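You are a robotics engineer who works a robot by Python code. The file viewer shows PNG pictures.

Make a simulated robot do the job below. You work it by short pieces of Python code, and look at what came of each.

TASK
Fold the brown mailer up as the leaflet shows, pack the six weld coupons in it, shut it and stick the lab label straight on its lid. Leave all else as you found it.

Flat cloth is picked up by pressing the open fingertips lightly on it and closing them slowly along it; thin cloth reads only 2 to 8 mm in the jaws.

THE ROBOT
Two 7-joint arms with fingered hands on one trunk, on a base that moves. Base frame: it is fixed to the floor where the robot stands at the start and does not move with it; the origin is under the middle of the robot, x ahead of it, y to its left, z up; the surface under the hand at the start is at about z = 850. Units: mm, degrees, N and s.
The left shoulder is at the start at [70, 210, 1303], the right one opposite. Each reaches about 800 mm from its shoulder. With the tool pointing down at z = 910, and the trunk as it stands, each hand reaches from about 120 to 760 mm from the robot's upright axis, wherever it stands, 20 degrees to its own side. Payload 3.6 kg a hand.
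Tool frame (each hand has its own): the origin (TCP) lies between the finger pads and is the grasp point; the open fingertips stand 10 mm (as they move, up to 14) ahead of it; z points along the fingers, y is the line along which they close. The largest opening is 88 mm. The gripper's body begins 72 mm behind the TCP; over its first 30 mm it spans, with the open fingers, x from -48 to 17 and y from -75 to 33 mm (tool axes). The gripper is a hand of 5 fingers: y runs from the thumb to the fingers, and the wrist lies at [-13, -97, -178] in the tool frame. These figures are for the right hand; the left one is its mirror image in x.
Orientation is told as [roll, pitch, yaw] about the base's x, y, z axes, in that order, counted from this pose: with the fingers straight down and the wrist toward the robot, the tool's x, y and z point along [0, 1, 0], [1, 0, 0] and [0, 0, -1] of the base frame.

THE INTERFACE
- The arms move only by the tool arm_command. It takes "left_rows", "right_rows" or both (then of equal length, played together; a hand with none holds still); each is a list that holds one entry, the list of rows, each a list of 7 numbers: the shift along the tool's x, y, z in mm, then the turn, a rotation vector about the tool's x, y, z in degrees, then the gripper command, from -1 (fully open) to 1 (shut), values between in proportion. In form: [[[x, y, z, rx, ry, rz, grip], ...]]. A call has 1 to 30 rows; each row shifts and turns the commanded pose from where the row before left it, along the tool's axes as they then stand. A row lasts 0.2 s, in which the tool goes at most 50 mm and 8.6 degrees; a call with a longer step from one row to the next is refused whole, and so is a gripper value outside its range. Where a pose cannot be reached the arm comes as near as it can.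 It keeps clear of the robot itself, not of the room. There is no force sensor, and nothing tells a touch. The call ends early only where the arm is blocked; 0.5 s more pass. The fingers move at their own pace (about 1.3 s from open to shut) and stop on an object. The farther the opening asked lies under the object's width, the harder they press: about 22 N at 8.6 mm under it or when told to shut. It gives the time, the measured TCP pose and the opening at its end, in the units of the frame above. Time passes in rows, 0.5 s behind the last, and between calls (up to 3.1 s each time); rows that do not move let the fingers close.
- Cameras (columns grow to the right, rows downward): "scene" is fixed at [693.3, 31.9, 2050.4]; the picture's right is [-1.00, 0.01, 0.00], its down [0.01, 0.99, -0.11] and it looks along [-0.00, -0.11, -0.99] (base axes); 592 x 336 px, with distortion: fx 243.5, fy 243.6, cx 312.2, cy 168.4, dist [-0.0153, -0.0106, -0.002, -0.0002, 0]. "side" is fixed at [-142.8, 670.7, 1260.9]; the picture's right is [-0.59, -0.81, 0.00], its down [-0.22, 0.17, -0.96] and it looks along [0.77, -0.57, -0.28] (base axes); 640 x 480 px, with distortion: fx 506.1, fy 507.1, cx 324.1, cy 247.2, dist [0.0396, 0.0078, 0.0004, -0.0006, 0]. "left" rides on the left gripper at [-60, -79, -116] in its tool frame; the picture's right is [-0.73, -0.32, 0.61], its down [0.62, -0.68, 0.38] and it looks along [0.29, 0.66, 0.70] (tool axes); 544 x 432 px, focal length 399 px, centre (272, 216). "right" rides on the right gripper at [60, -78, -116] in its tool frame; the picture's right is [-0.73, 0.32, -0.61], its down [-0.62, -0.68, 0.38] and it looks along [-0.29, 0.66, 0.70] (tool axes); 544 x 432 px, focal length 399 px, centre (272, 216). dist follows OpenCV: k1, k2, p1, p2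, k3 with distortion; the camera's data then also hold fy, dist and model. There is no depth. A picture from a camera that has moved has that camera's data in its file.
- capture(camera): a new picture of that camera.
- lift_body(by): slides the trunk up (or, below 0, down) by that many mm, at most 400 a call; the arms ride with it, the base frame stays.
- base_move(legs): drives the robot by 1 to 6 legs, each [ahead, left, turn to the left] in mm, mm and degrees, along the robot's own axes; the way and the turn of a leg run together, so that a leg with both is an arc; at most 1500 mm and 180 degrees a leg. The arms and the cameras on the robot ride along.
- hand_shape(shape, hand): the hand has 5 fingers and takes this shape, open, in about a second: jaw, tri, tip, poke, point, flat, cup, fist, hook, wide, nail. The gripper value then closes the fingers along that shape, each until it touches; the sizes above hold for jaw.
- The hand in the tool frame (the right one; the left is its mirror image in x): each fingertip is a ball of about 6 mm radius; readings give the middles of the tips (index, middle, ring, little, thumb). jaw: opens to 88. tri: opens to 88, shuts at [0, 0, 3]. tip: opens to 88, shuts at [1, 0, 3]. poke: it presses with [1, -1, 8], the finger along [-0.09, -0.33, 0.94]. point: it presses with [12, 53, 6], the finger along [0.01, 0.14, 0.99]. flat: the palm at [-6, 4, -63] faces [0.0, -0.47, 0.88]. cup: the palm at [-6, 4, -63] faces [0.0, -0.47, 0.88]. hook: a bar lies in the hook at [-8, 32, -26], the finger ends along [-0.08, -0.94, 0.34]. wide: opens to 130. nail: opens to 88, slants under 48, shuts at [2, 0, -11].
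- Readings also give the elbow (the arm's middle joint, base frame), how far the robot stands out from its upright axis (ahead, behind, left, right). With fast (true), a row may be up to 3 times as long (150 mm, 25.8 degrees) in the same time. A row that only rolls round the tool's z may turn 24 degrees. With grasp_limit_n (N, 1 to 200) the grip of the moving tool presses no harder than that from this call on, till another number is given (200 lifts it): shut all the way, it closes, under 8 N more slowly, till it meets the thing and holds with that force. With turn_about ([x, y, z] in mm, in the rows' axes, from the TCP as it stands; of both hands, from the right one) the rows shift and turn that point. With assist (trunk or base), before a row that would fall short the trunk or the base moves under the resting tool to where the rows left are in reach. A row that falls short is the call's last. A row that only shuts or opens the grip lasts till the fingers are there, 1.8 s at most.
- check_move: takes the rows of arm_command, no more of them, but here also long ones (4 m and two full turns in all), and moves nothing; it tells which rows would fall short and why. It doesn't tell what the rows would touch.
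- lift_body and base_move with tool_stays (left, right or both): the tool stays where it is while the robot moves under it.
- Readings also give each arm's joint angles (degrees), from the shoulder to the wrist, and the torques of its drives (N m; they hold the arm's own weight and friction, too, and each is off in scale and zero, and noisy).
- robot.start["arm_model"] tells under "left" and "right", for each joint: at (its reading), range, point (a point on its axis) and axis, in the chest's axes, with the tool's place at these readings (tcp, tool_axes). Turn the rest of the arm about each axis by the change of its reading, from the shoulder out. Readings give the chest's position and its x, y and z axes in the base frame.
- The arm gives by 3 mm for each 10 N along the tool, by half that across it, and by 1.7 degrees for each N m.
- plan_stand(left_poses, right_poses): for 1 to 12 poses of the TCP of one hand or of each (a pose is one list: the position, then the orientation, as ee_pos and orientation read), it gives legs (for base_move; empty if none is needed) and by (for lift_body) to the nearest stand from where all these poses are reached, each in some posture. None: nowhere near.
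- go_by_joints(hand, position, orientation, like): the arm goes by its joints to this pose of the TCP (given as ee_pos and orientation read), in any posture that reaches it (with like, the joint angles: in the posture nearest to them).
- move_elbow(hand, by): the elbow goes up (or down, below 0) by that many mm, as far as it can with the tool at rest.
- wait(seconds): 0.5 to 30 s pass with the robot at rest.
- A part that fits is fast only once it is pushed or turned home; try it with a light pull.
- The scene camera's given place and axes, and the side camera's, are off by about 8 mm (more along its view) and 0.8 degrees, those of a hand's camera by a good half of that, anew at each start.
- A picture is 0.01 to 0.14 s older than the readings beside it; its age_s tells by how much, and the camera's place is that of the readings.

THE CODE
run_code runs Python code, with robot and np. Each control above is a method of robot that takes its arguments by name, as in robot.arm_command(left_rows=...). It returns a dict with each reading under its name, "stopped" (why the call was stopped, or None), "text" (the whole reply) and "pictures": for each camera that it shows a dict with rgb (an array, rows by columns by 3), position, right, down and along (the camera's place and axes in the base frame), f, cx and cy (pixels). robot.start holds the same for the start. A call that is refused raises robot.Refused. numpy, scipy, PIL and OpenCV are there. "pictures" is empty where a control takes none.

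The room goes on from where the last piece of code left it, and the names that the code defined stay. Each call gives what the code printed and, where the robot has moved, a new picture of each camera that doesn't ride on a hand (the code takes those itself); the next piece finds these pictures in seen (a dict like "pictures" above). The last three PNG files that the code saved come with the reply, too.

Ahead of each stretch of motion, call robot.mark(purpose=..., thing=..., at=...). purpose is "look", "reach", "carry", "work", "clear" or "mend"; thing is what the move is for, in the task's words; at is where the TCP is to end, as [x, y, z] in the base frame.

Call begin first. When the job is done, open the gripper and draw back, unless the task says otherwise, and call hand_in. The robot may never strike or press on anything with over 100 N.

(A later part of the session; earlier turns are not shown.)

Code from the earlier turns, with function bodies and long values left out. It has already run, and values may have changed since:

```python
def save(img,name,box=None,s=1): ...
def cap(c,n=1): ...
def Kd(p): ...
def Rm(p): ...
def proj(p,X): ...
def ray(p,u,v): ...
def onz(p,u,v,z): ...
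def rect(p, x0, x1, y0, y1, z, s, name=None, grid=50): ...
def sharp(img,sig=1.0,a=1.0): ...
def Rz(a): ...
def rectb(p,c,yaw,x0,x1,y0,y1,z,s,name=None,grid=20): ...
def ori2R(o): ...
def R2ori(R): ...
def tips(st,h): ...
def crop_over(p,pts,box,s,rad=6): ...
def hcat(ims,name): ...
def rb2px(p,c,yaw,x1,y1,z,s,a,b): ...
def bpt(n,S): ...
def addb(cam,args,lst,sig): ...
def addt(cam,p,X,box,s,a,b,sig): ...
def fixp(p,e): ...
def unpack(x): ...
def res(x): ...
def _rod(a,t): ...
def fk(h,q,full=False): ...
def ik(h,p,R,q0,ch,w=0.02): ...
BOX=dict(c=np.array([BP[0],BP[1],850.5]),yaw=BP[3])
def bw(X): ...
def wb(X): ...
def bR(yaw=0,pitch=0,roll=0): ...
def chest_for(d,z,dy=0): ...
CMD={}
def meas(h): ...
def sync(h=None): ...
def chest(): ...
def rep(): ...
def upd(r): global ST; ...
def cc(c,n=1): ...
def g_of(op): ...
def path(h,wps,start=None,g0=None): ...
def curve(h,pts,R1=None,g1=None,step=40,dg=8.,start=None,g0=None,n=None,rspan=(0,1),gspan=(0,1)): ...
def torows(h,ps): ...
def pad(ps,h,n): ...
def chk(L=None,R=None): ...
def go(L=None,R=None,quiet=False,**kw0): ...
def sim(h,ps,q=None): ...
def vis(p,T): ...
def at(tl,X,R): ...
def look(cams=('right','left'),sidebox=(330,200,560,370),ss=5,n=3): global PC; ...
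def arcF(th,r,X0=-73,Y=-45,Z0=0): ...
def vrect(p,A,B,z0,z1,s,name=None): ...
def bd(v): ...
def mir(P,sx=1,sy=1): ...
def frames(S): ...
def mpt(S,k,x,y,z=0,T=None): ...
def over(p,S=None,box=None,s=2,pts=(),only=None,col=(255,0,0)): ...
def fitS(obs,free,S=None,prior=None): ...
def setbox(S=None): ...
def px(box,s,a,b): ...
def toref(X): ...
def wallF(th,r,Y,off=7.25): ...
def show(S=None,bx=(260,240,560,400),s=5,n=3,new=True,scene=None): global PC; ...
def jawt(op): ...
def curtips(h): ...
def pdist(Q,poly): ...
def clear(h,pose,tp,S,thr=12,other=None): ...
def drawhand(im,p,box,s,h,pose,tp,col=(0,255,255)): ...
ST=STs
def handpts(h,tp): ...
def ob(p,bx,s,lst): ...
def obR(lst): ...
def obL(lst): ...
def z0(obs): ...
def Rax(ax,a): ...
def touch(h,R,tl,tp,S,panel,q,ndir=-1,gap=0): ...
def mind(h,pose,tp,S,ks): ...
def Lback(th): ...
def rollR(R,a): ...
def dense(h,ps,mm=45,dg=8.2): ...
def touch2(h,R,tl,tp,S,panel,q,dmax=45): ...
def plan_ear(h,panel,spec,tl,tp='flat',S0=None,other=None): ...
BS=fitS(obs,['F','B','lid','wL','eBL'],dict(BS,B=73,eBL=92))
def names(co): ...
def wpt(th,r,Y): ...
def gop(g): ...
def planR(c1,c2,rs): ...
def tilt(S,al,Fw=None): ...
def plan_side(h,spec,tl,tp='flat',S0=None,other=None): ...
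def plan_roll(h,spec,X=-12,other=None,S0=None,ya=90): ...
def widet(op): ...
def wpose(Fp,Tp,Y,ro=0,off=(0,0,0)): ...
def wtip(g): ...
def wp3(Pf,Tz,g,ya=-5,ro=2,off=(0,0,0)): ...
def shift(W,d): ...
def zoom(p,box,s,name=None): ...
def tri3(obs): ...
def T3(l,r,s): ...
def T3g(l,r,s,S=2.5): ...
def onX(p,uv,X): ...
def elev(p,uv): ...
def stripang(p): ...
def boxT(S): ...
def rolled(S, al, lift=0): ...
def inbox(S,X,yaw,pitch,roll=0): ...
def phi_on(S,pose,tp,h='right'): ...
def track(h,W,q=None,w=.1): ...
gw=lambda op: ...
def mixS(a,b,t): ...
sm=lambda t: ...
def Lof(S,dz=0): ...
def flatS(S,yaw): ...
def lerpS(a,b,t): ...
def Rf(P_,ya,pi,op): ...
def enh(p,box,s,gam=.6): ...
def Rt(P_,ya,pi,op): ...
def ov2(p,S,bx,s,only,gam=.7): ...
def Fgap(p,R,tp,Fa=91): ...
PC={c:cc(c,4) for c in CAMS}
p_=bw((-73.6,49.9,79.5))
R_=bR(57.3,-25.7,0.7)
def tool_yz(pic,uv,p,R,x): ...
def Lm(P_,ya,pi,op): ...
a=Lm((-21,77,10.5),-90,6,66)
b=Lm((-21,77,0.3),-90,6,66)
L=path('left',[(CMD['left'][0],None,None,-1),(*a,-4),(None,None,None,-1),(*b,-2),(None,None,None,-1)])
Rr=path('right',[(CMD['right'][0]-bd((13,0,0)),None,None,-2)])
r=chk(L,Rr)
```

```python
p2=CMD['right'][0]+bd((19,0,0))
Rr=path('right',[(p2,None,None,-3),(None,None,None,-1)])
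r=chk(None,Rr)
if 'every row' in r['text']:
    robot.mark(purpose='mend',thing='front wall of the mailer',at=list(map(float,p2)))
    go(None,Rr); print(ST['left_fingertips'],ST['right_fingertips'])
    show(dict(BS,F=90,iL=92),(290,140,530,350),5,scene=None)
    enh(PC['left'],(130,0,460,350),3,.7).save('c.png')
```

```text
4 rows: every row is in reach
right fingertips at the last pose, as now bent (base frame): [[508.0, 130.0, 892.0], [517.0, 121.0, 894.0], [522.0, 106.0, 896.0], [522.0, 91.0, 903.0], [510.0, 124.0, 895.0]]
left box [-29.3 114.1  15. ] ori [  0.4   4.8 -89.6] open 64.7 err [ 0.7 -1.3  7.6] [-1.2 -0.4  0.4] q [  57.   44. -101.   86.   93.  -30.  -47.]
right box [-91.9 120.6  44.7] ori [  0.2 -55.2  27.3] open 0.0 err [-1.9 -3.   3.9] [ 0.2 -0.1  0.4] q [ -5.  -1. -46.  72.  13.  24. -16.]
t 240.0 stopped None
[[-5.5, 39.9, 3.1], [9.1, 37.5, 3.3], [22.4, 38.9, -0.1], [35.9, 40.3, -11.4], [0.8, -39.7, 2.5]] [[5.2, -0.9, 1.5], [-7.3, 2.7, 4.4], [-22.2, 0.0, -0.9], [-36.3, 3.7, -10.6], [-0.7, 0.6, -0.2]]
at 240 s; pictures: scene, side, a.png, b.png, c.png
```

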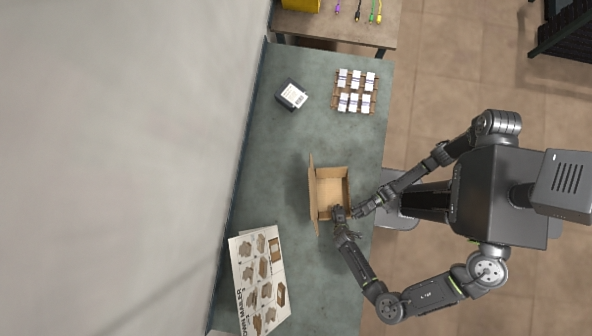

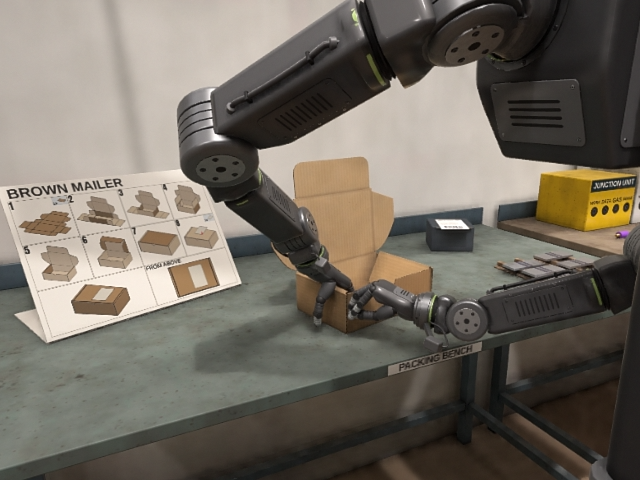

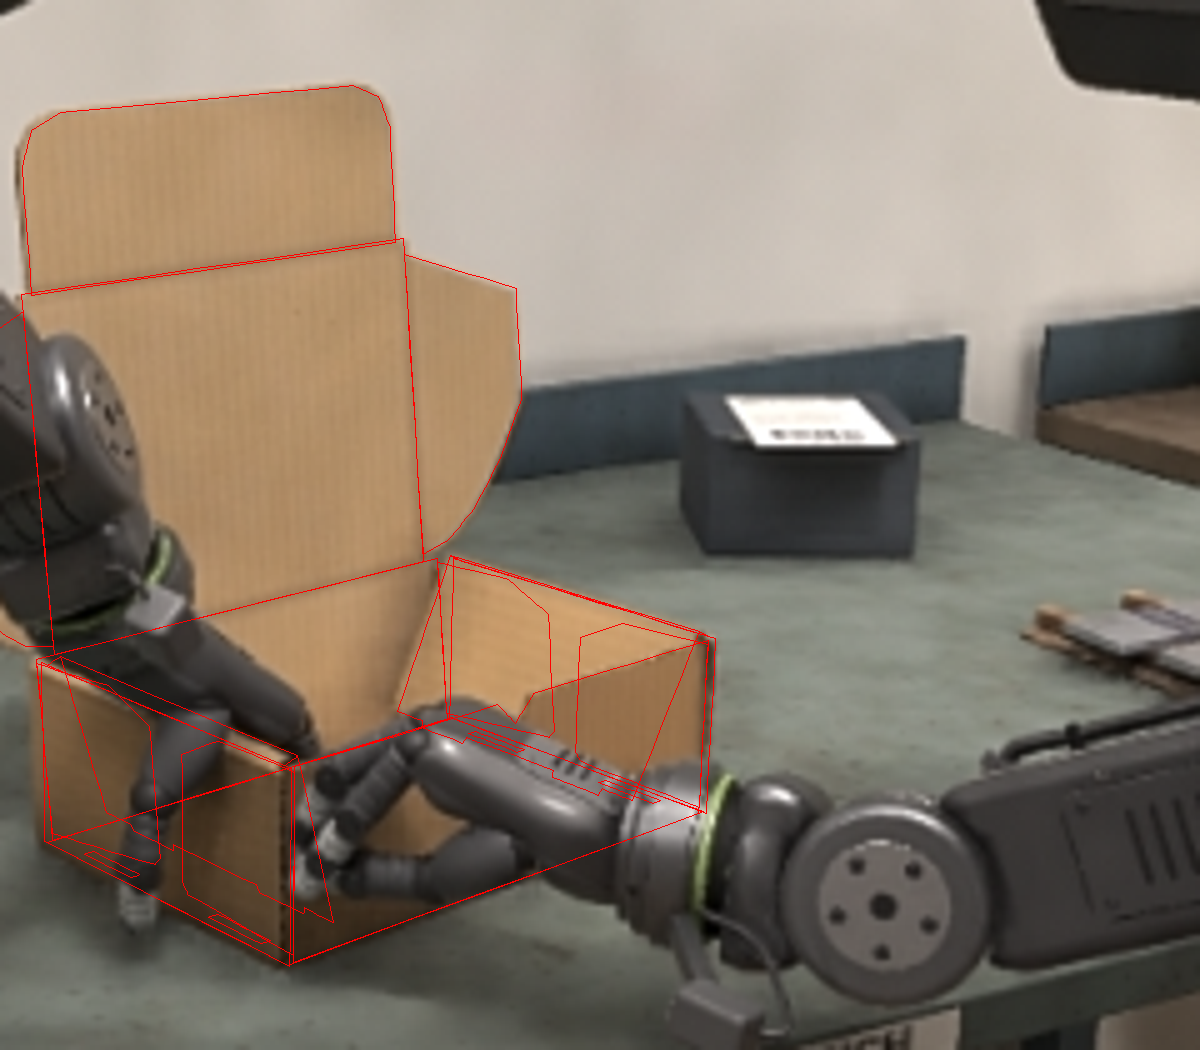

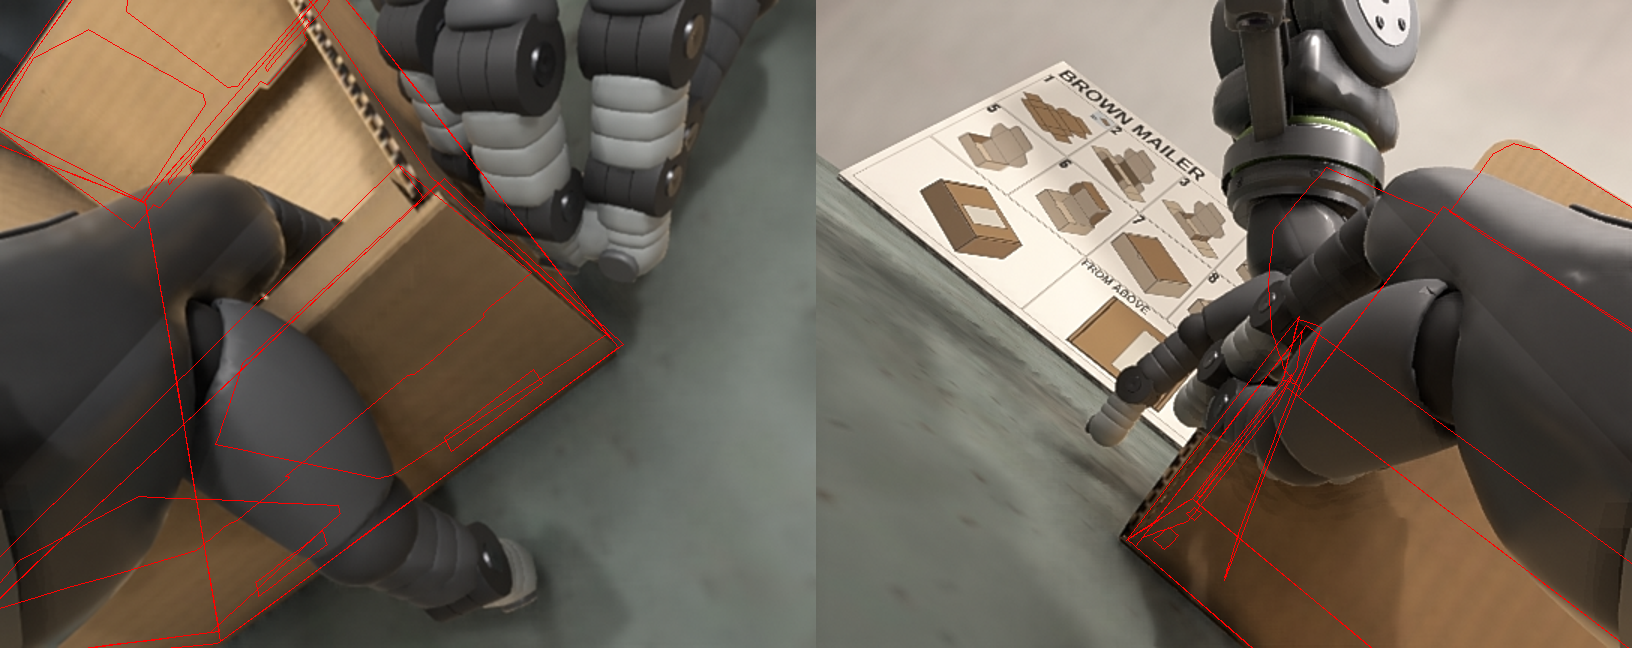

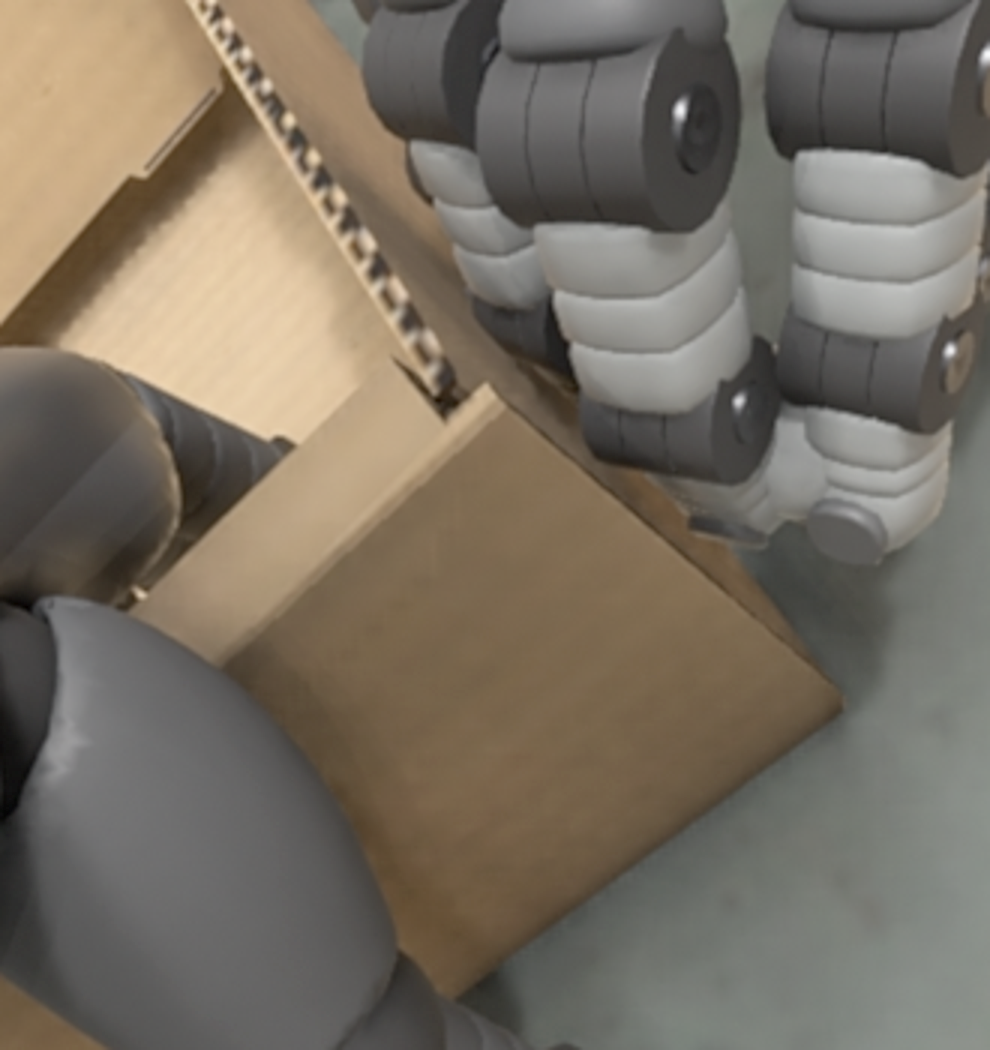

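```python
b=Lm((-21,77,0.3),-90,14,66)
L=path('left',[(*b,-3),(None,None,None,-1)])
p2=CMD['right'][0]+bd((-16,-4,10))
Rr=path('right',[(CMD['right'][0],None,None,-4),(p2,None,None,-2)])
r=chk(L,Rr)
if 'every row' in r['text']:
    robot.mark(purpose='mend',thing='left side wall of the mailer',at=list(map(float,b[0])))
    go(L,Rr); print(ST['left_fingertips'],[wb(x) for x in tips(ST,'left')])
    show(dict(BS,F=90,iL=92),(290,140,530,350),5,scene=None)
    enh(PC['left'],(130,0,460,350),3,.7).save('c.png')
```

```text
6 rows: every row is in reach
left fingertips at the last pose, as now bent (base frame): [[567.0, 82.0, 851.0], [581.0, 84.0, 851.0], [595.0, 83.0, 854.0], [608.0, 80.0, 865.0], [569.0, 159.0, 871.0]]
right fingertips at the last pose, as now bent (base frame): [[492.0, 125.0, 902.0], [501.0, 117.0, 904.0], [504.0, 101.0, 905.0], [506.0, 86.0, 913.0], [495.0, 120.0, 905.0]]
left box [-29.8 111.5  19.8] ori [  0.2  12.1 -89.8] open 62.8 err [ 0.2 -2.7  7.2] [-1.9 -0.2  0.2] q [  62.   42. -104.   87.   82.  -35.  -33.]
right box [-108.2  116.7   54. ] ori [  0.2 -55.   27.4] open 0.0 err [-2.2 -2.9  3.2] [0.1 0.1 0.5] q [ -9.   1. -46.  78.  12.  22. -17.]
t 241.8 stopped None
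[[-5.6, 39.1, 2.9], [8.0, 35.5, 3.3], [23.1, 31.9, -0.1], [36.0, 33.3, -10.6], [0.8, -39.7, 2.5]] [array([-35.3,  73.8,   8.7]), array([-21.7,  77.5,   9.2]), array([-6.6, 80.3, 13.3]), array([ 6.3, 76.8, 23.3]), array([-29.2, 150.8,  25.7])]
at 242 s; pictures: scene, side, a.png, b.png, c.png
```

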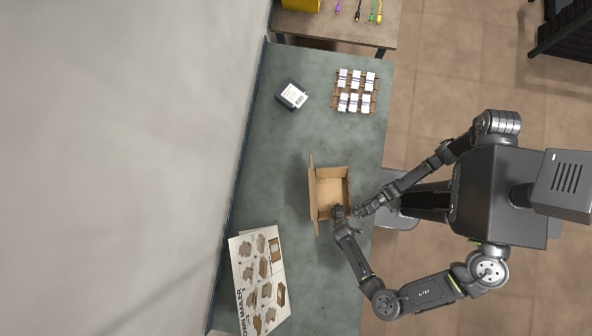

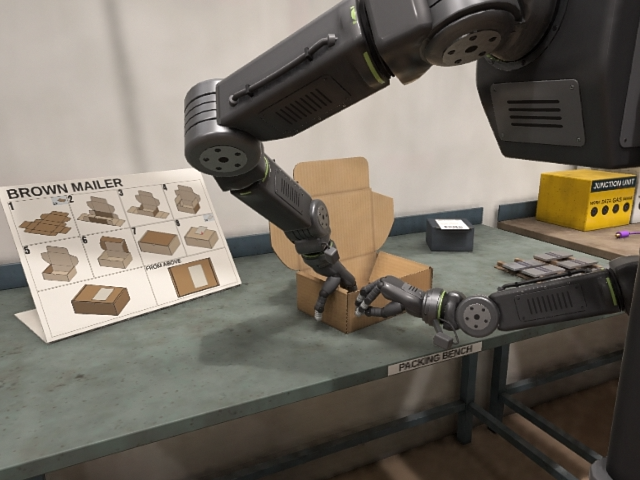

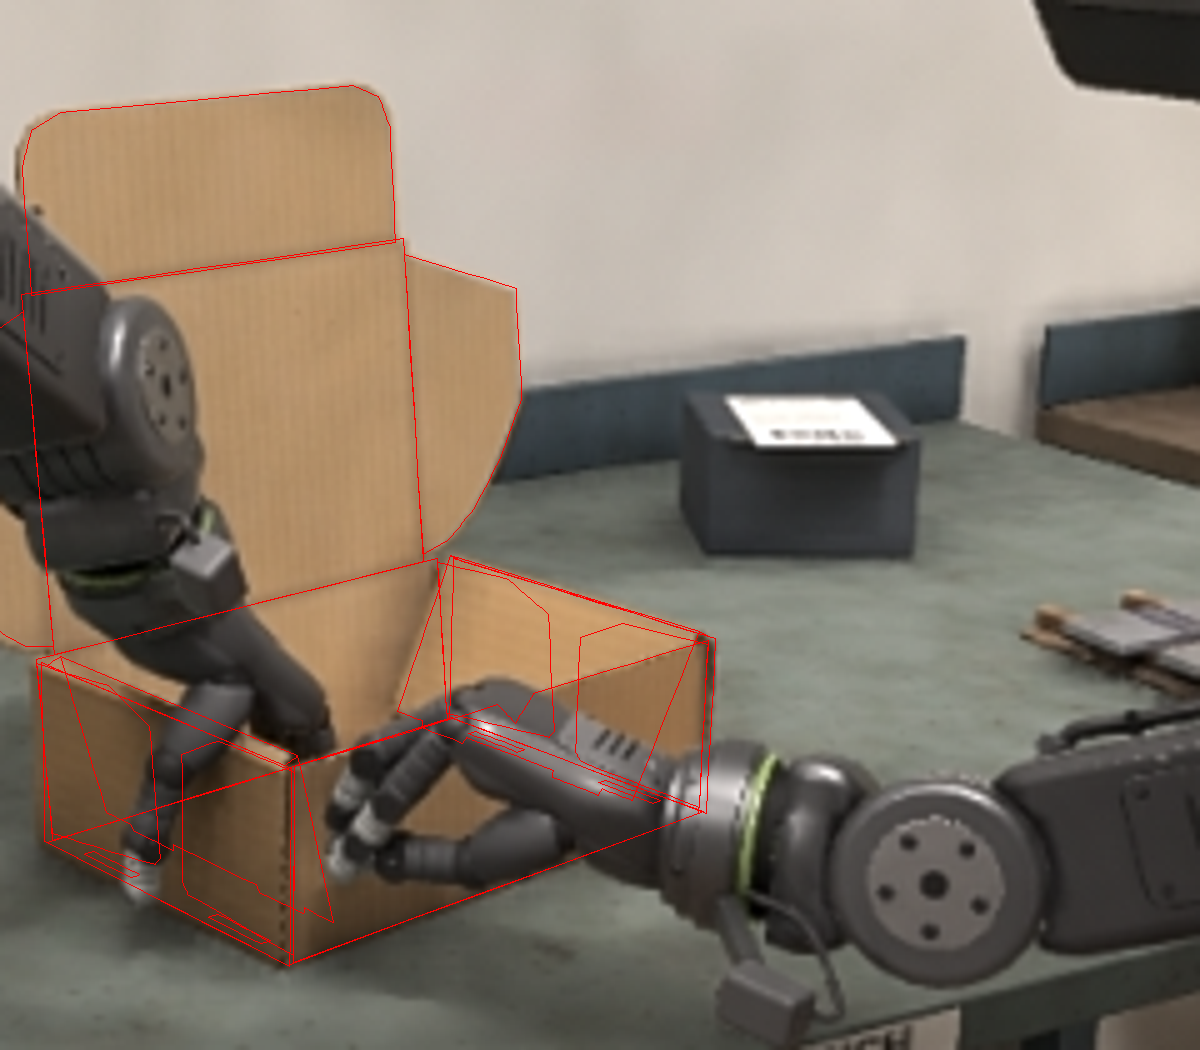

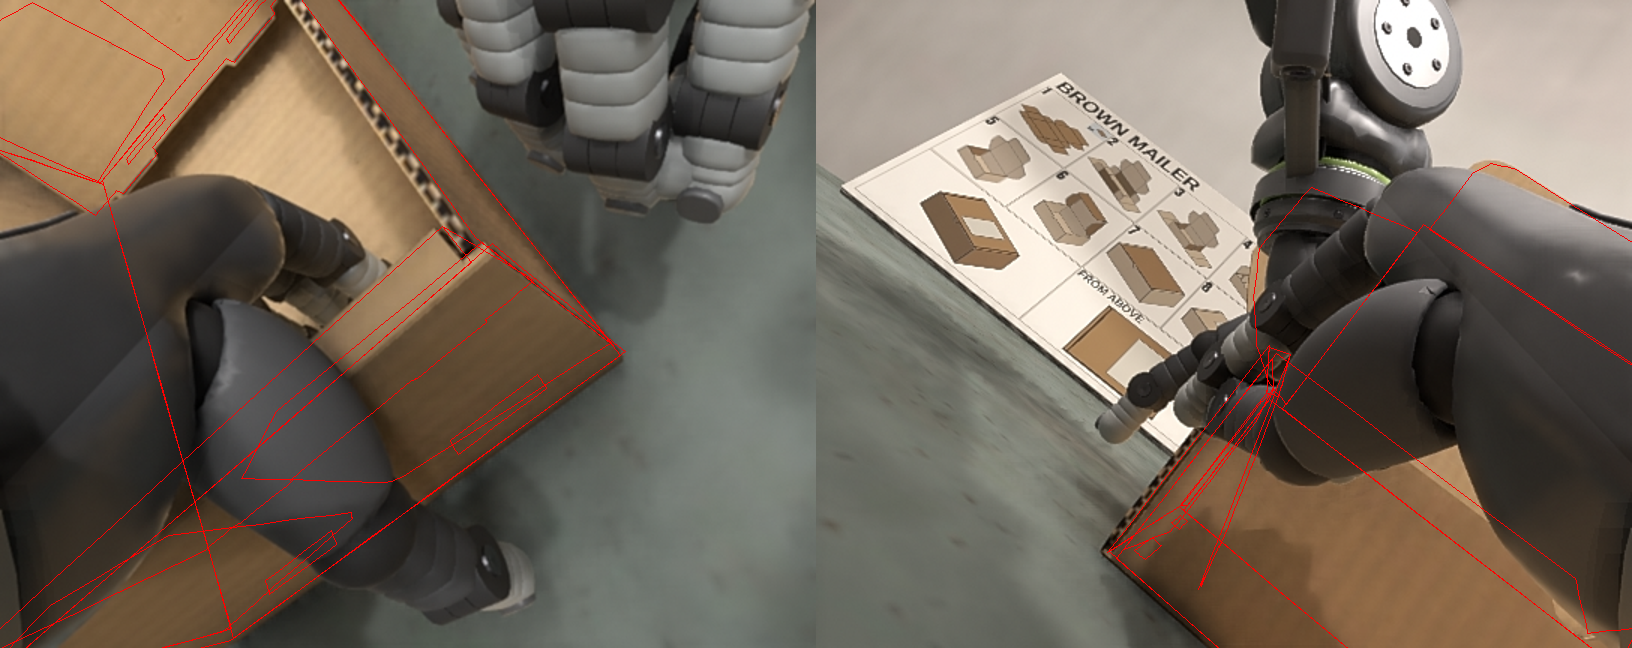

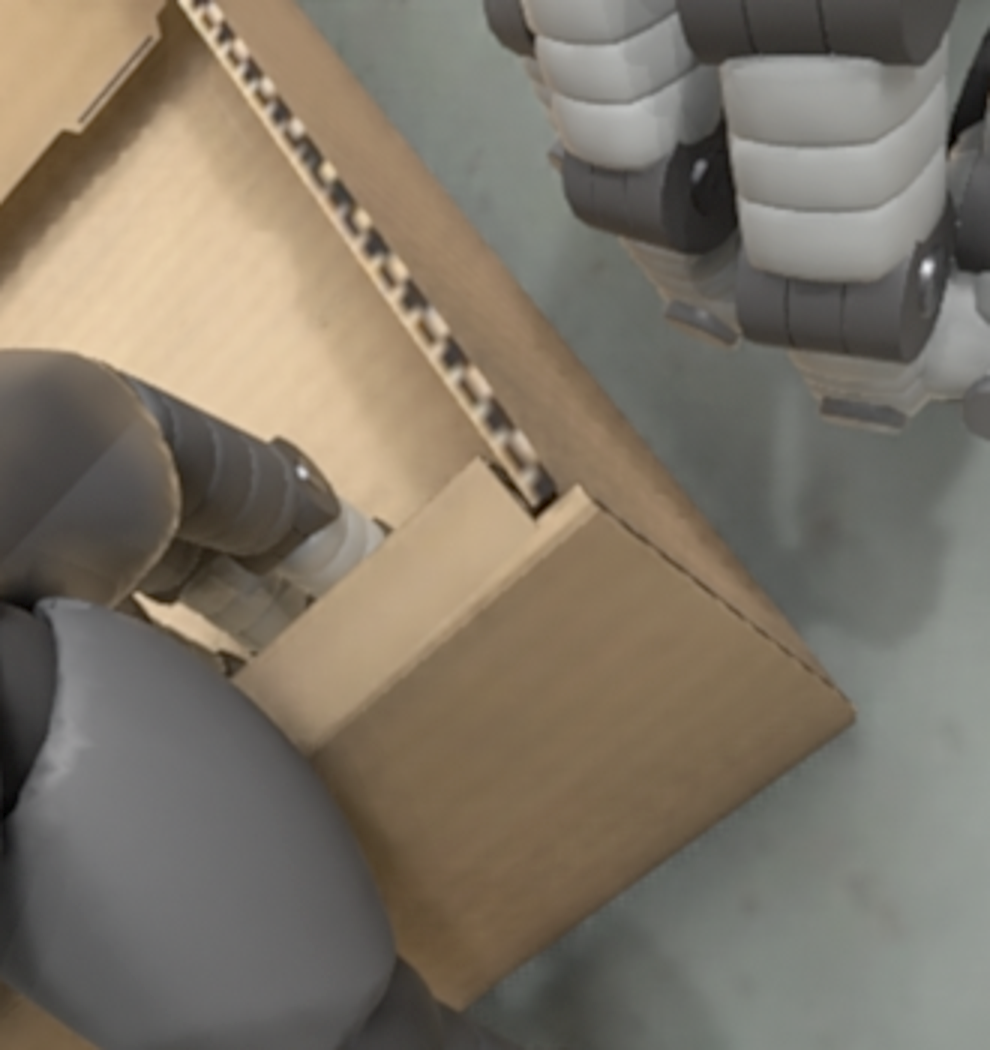

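```python
BS.update(F=91,iL=92,sL=70)
offR=np.array([-0.5,-3.2,2.5])
ya,pi,op=15,-25,64
def lidtip(B,be,r=275):
    S=dict(BS,B=B,lid=be,tuck=be*.15); return S,wb(mpt(S,'tuck',75.5+r,-25,-7.5))
S0,t0=lidtip(83.2,0); print(t0)
hov=Rf(t0+[14,0,42],ya,pi,op); dn=Rf(t0+[10,0,0],ya,pi,op)
Rr=curve('right',[bw((-150,30,150)),bw((-60,-25,330)),hov[0]],hov[1],hov[2],step=45,rspan=(0,.8),gspan=(0.2,.8))
Rr+=path('right',[(*dn,-2)],start=hov[:2],g0=hov[2])
for B_,be in [(83.2,2),(85,5),(88,7),(92,9)]:
    S1,t1=lidtip(B_,be); Rr.append(Rf(t1,ya,pi,op))
Lp=(meas('left'),jawt(64))
for k,(p_,R,g) in enumerate(Rr):
    print(k,wb(p_),round(g,2),clear('right',(p_+bd(offR),R),jawt(min(88,(1-g)*65)),S0 if k<len(Rr)-1 else S1,25,Lp))
r=chk(None,Rr); print([(t[0],t[2]) for t in track('right',Rr)][::3])
print(clear('left',meas('left'),jawt(64),dict(BS,B=92,lid=20),25))
```

```text
[115.5 -25.  273.4]
0 [-115.2   94.    82.4] 1.0 F:ring2 23
1 [-116.9   70.7  116.9] 1.0 
2 [-111.7   49.8  152.5] 0.84 
3 [-99.9  31.2 187.9] 0.67 
4 [-81.7  15.  221.8] 0.51 
5 [-57.1   1.2 252.4] 0.34 
6 [-26.   -9.7 277.9] 0.18 
7 [ 11.  -17.4 295.4] 0.02 
8 [ 51.7 -21.6 302.8] 0.02 tuck:middle2 25
9 [ 93.2 -22.3 299.6] 0.02 tuck:index2 17,middle2 20,ring2 24
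10 [ 91.2 -22.3 278.6] 0.02 tuck:index2 5,middle2 10,index1 12
11 [ 89.2 -22.3 257.6] 0.02 tuck:index1 -3,index2 1,little2 4
12 [ 72.1 -22.3 258.6] 0.02 tuck:middle1 -7,middle2 -7,ring1 -6
13 [ 52.8 -22.3 260.2] 0.02 tuck:ring1 9,ring2 9,middle1 10
14 [ 31.2 -22.3 260.3] 0.02 
15 [  5.  -22.3 258.1] 0.02 tuck:index2 -4,index1 -4,middle2 0
16 rows: every row is in reach
right fingertips at the last pose, as now bent (base frame): [[610.0, -13.0, 1109.0], [618.0, -23.0, 1108.0], [620.0, -39.0, 1111.0], [622.0, -52.0, 1121.0], [613.0, -18.0, 1111.0]]
[(array([-15.,   3., -41.,  91.,  13.,  10., -19.]), 26), (array([-20.,  -2., -30., 122.,   6., -30., -16.]), 21), (array([  6.,  -7., -27., 125.,  -0., -68.,  -3.]), 13), (array([ 32.,  -5., -27.,  99.,   7., -67.,   5.]), 14), (array([ 27.,   1., -33., 101.,   7., -62.,  11.]), 19), (array([ 20.,   7., -37., 117.,   4., -67.,  17.]), 14)]
base:middle2 0,index2 1,ring2 3 | F:palm 22 | eFL:thumb0 8,palm 13,thumb1 18 | eBL:palm 20 | wL:wrist -4 | oL:thumb0 0,palm 12,thumb1 12 | sL:thumb0 0,palm 6,thumb1 14 | iL:thumb0 3,index2 5,palm 6 | table:middle2 3,index2 4,ring2 6
at 242 s; pictures: scene, side
```

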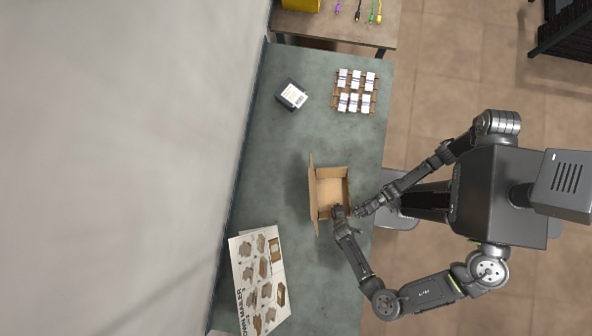

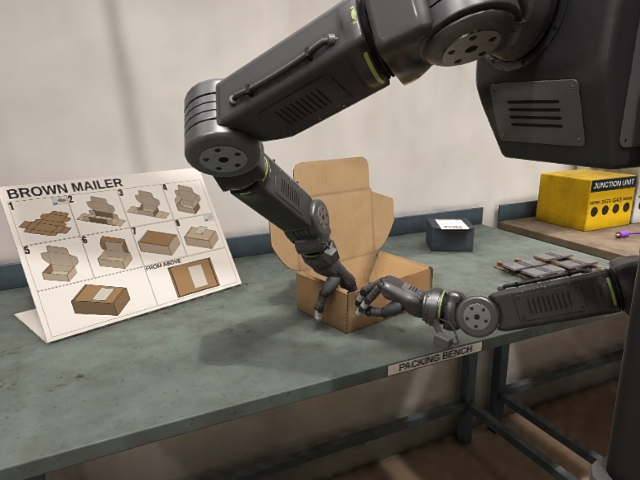

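```python
ya=20
hov=Rf(t0+[22,0,42],ya,pi,op); dn=Rf(t0+[20,0,0],ya,pi,op)
Rr=curve('right',[bw((-150,20,150)),bw((-50,-30,335)),hov[0]],hov[1],hov[2],step=45,rspan=(0,.8),gspan=(0.2,.8))
Rr+=path('right',[(*dn,-2)],start=hov[:2],g0=hov[2])
for B_,be in [(83.2,0),(83.2,4),(86,6),(89,7.5),(92,9)]:
    S1,t1=lidtip(B_,be); Rr.append(Rf(t1+[3,0,0],ya,pi,op))
Rr.append(Rr[-1])
print([clear('right',(p_+bd(offR),R),jawt(min(88,(1-g)*65)),S0,10,Lp) for p_,R,g in Rr[7:13]])
r=chk(None,Rr)
if 'every row' in r['text']:
    robot.mark(purpose='mend',thing='back wall of the mailer',at=list(map(float,Rr[-1][0])))
    go(None,Rr)
    show(S1,(290,130,530,350),5,scene=(290,90,420,240))
```

```text
['', '', '', '', 'tuck:index1 5,index0 7,index2 10', 'tuck:index1 -7,index2 -7,middle1 -0']
18 rows: every row is in reach
right fingertips at the last pose, as now bent (base frame): [[613.0, -16.0, 1108.0], [621.0, -25.0, 1108.0], [625.0, -41.0, 1111.0], [628.0, -54.0, 1121.0], [616.0, -21.0, 1111.0]]
left box [-29.7 111.2  19.9] ori [  0.1  12.2 -89.8] open 63.3 err [ 0.3 -3.   7.3] [-1.8 -0.1  0.2] q [  62.   42. -104.   87.   82.  -35.  -33.]
right box [  7.5 -29.1 261.2] ori [  0.1 -24.8  20. ] open 62.2 err [-0.7 -3.5  3.1] [0.  0.2 0.1] q [ 29.  20. -46. 117.  13. -63.  26.]
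t 246.0 stopped None
at 246 s; pictures: scene, side, a.png, b.png, c.png
```

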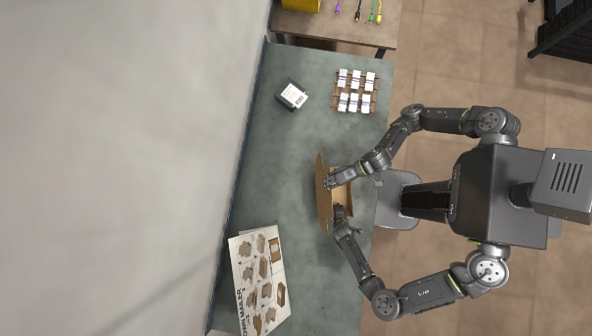

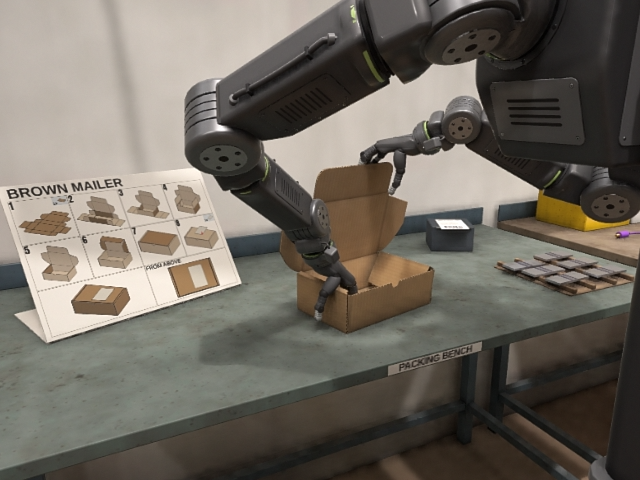

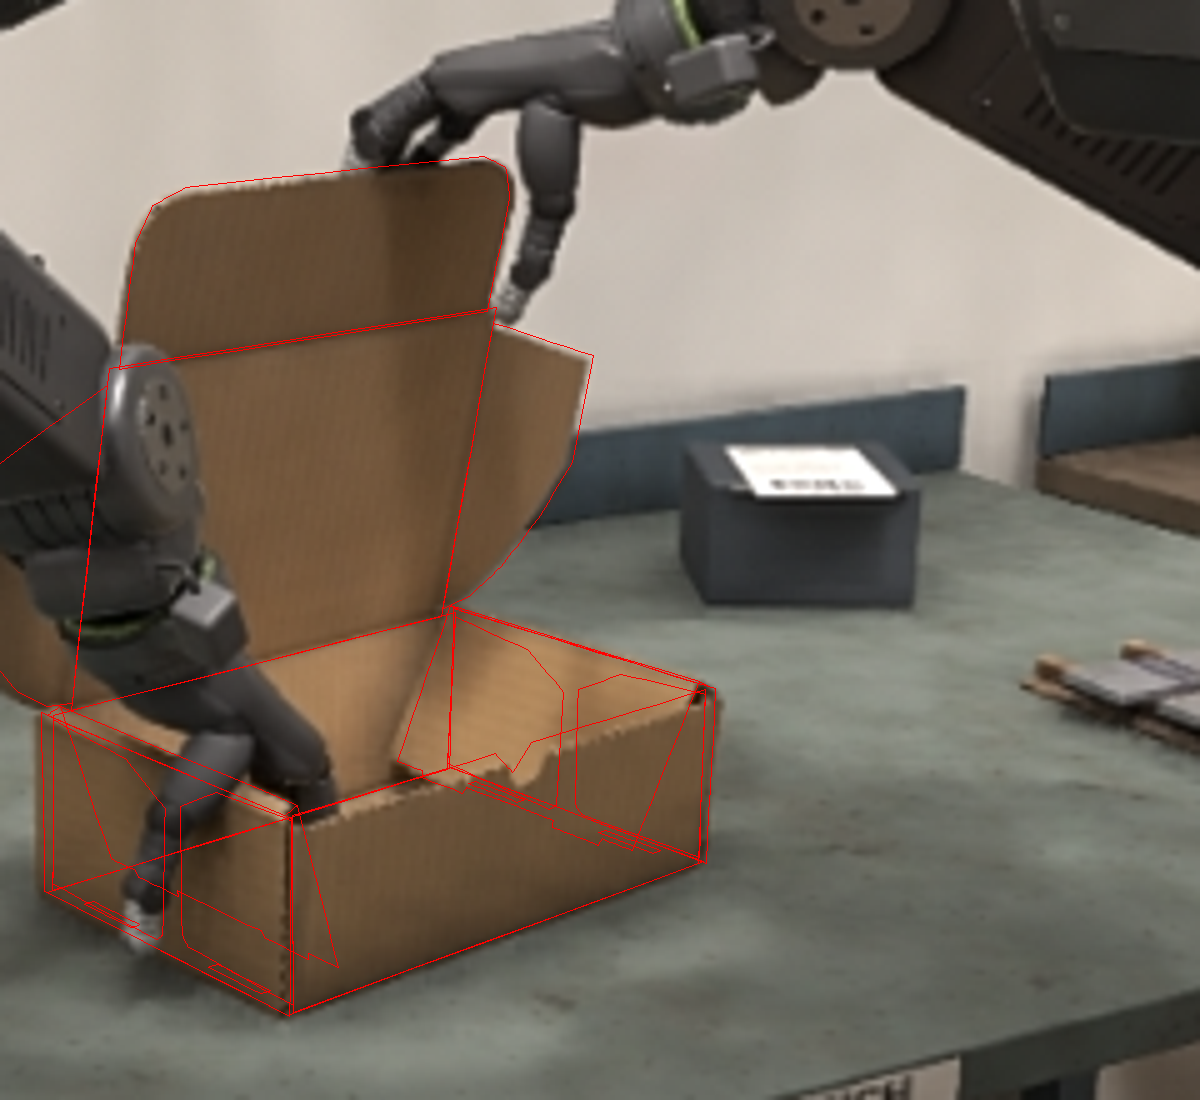

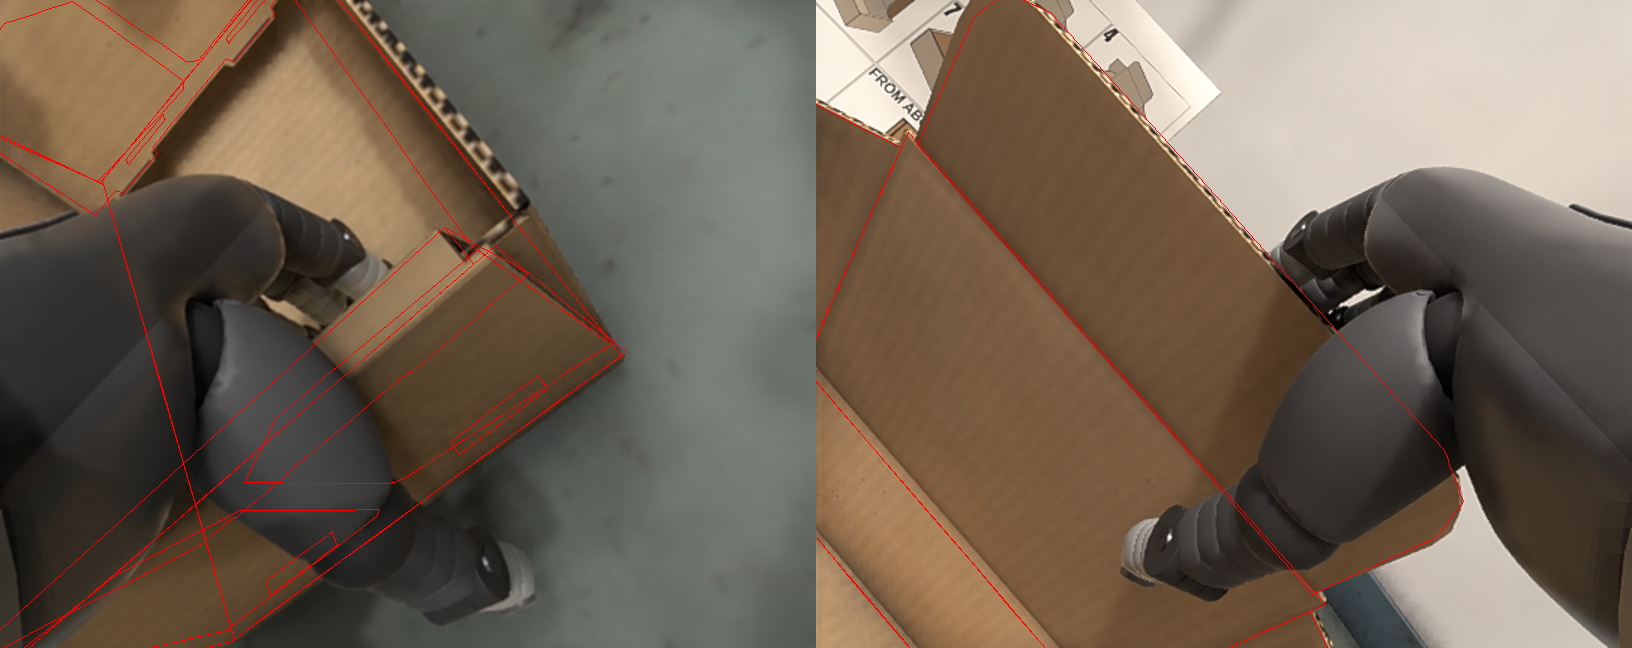

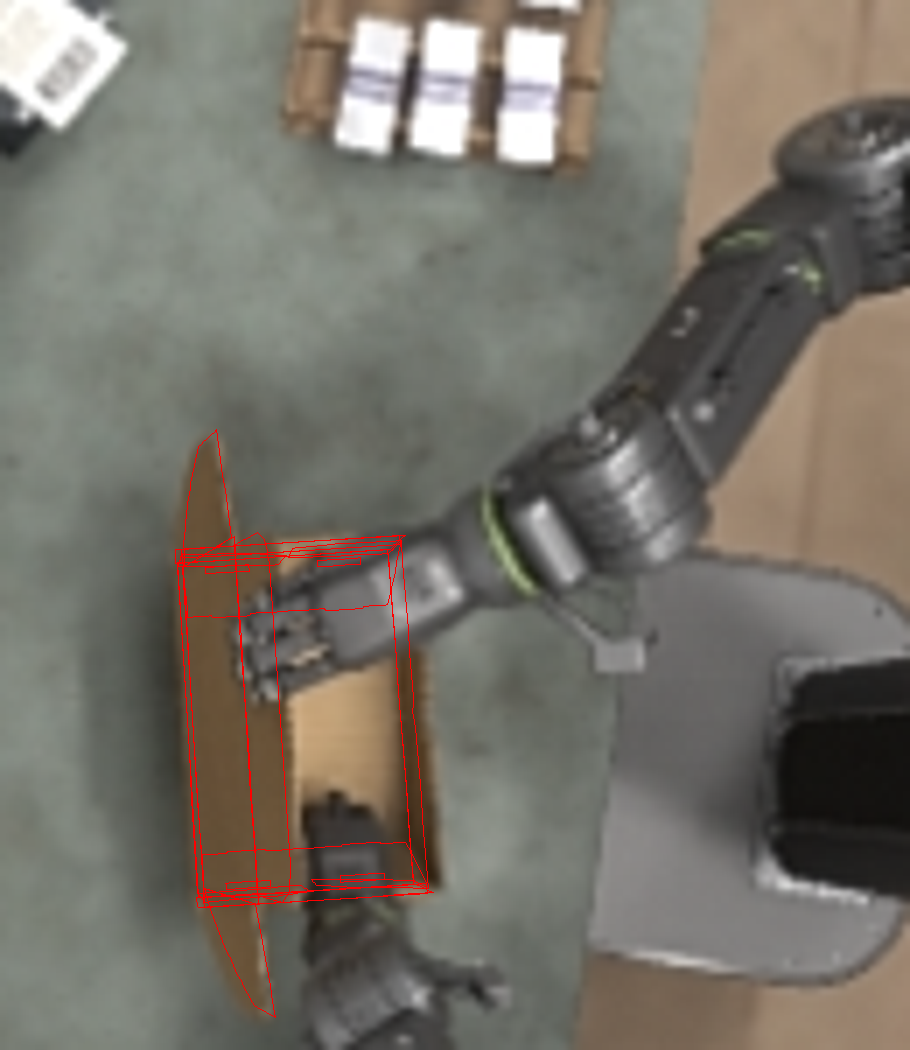

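```python
b=Lm((-21,77,-2.0),-90,19.5,66)
L=path('left',[(*b,-3)])
ya=20
c1=Rf(t1+[22,0,10],ya,pi,op); c2=Rf(t1+[34,0,46],ya,pi,op)
Rr=path('right',[(CMD['right'][0],None,None,-4),(*c1,-2),(*c2,-2)])
pre=Rt((-98,-30,64),62,-26,50)
Rr+=curve('right',[bw((-60,-30,320)),bw((-125,-10,190)),pre[0]],pre[1],pre[2],step=45,start=c2[:2],g0=c2[2],rspan=(0.15,.9))
BS.update(B=91,lid=3,F=84)
Lp=(b[:2],jawt(64))
print([clear('right',(p_+bd(offR),R),jawt(min(88,(1-g)*65)),BS,15,Lp) for p_,R,g in Rr[7:]])
r=chk(L,Rr)
if 'every row' in r['text']:
    robot.mark(purpose='mend',thing='front wall of the mailer',at=list(map(float,Rr[-1][0])))
    go(L,Rr); print(ST['left_fingertips'],[wb(x) for x in tips(ST,'left')],wb(tips(ST,'right')[4]))
    show(BS,(290,130,530,350),5,scene=(290,90,420,240))
```

```text
['', '', '', '', '', '', '', '', 'F:index2 7,thumb2 9,thumb1 13']
16 rows: every row is in reach
left fingertips at the last pose, as now bent (base frame): [[567.0, 83.0, 849.0], [581.0, 86.0, 850.0], [595.0, 90.0, 854.0], [608.0, 85.0, 863.0], [569.0, 158.0, 876.0]]
right fingertips at the last pose, as now bent (base frame): [[531.0, 33.0, 944.0], [544.0, 27.0, 944.0], [556.0, 20.0, 946.0], [564.0, 10.0, 956.0], [506.0, -31.0, 911.0]]
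left box [-29.1 109.4  23.2] ori [ -0.1  17.1 -89.7] open 63.0 err [ 0.9 -3.3  9.4] [-2.4  0.1  0.4] q [  63.   39. -106.   87.   78.  -39.  -27.]
right box [-84.3  -7.4  76.7] ori [  0.3 -25.9  61.9] open 49.1 err [ 0.3 -4.8 -0.3] [0.  0.3 0.1] q [ 37.  35. -78.  94.  94. -17. -53.]
t 250.4 stopped None
[[-5.3, 37.7, 2.6], [8.5, 36.2, 3.3], [23.1, 31.9, -0.1], [36.0, 33.3, -10.6], [0.1, -40.7, 2.0]] [array([-34.2,  74.1,   9.6]), array([-20.4,  75.9,   9.4]), array([-5.8, 79.1, 13.9]), array([ 7.1, 74.7, 23.5]), array([-29.2, 148.9,  33.3])] [-97.1 -31.5  61.8]
at 250 s; pictures: scene, side, a.png, b.png, c.png
```

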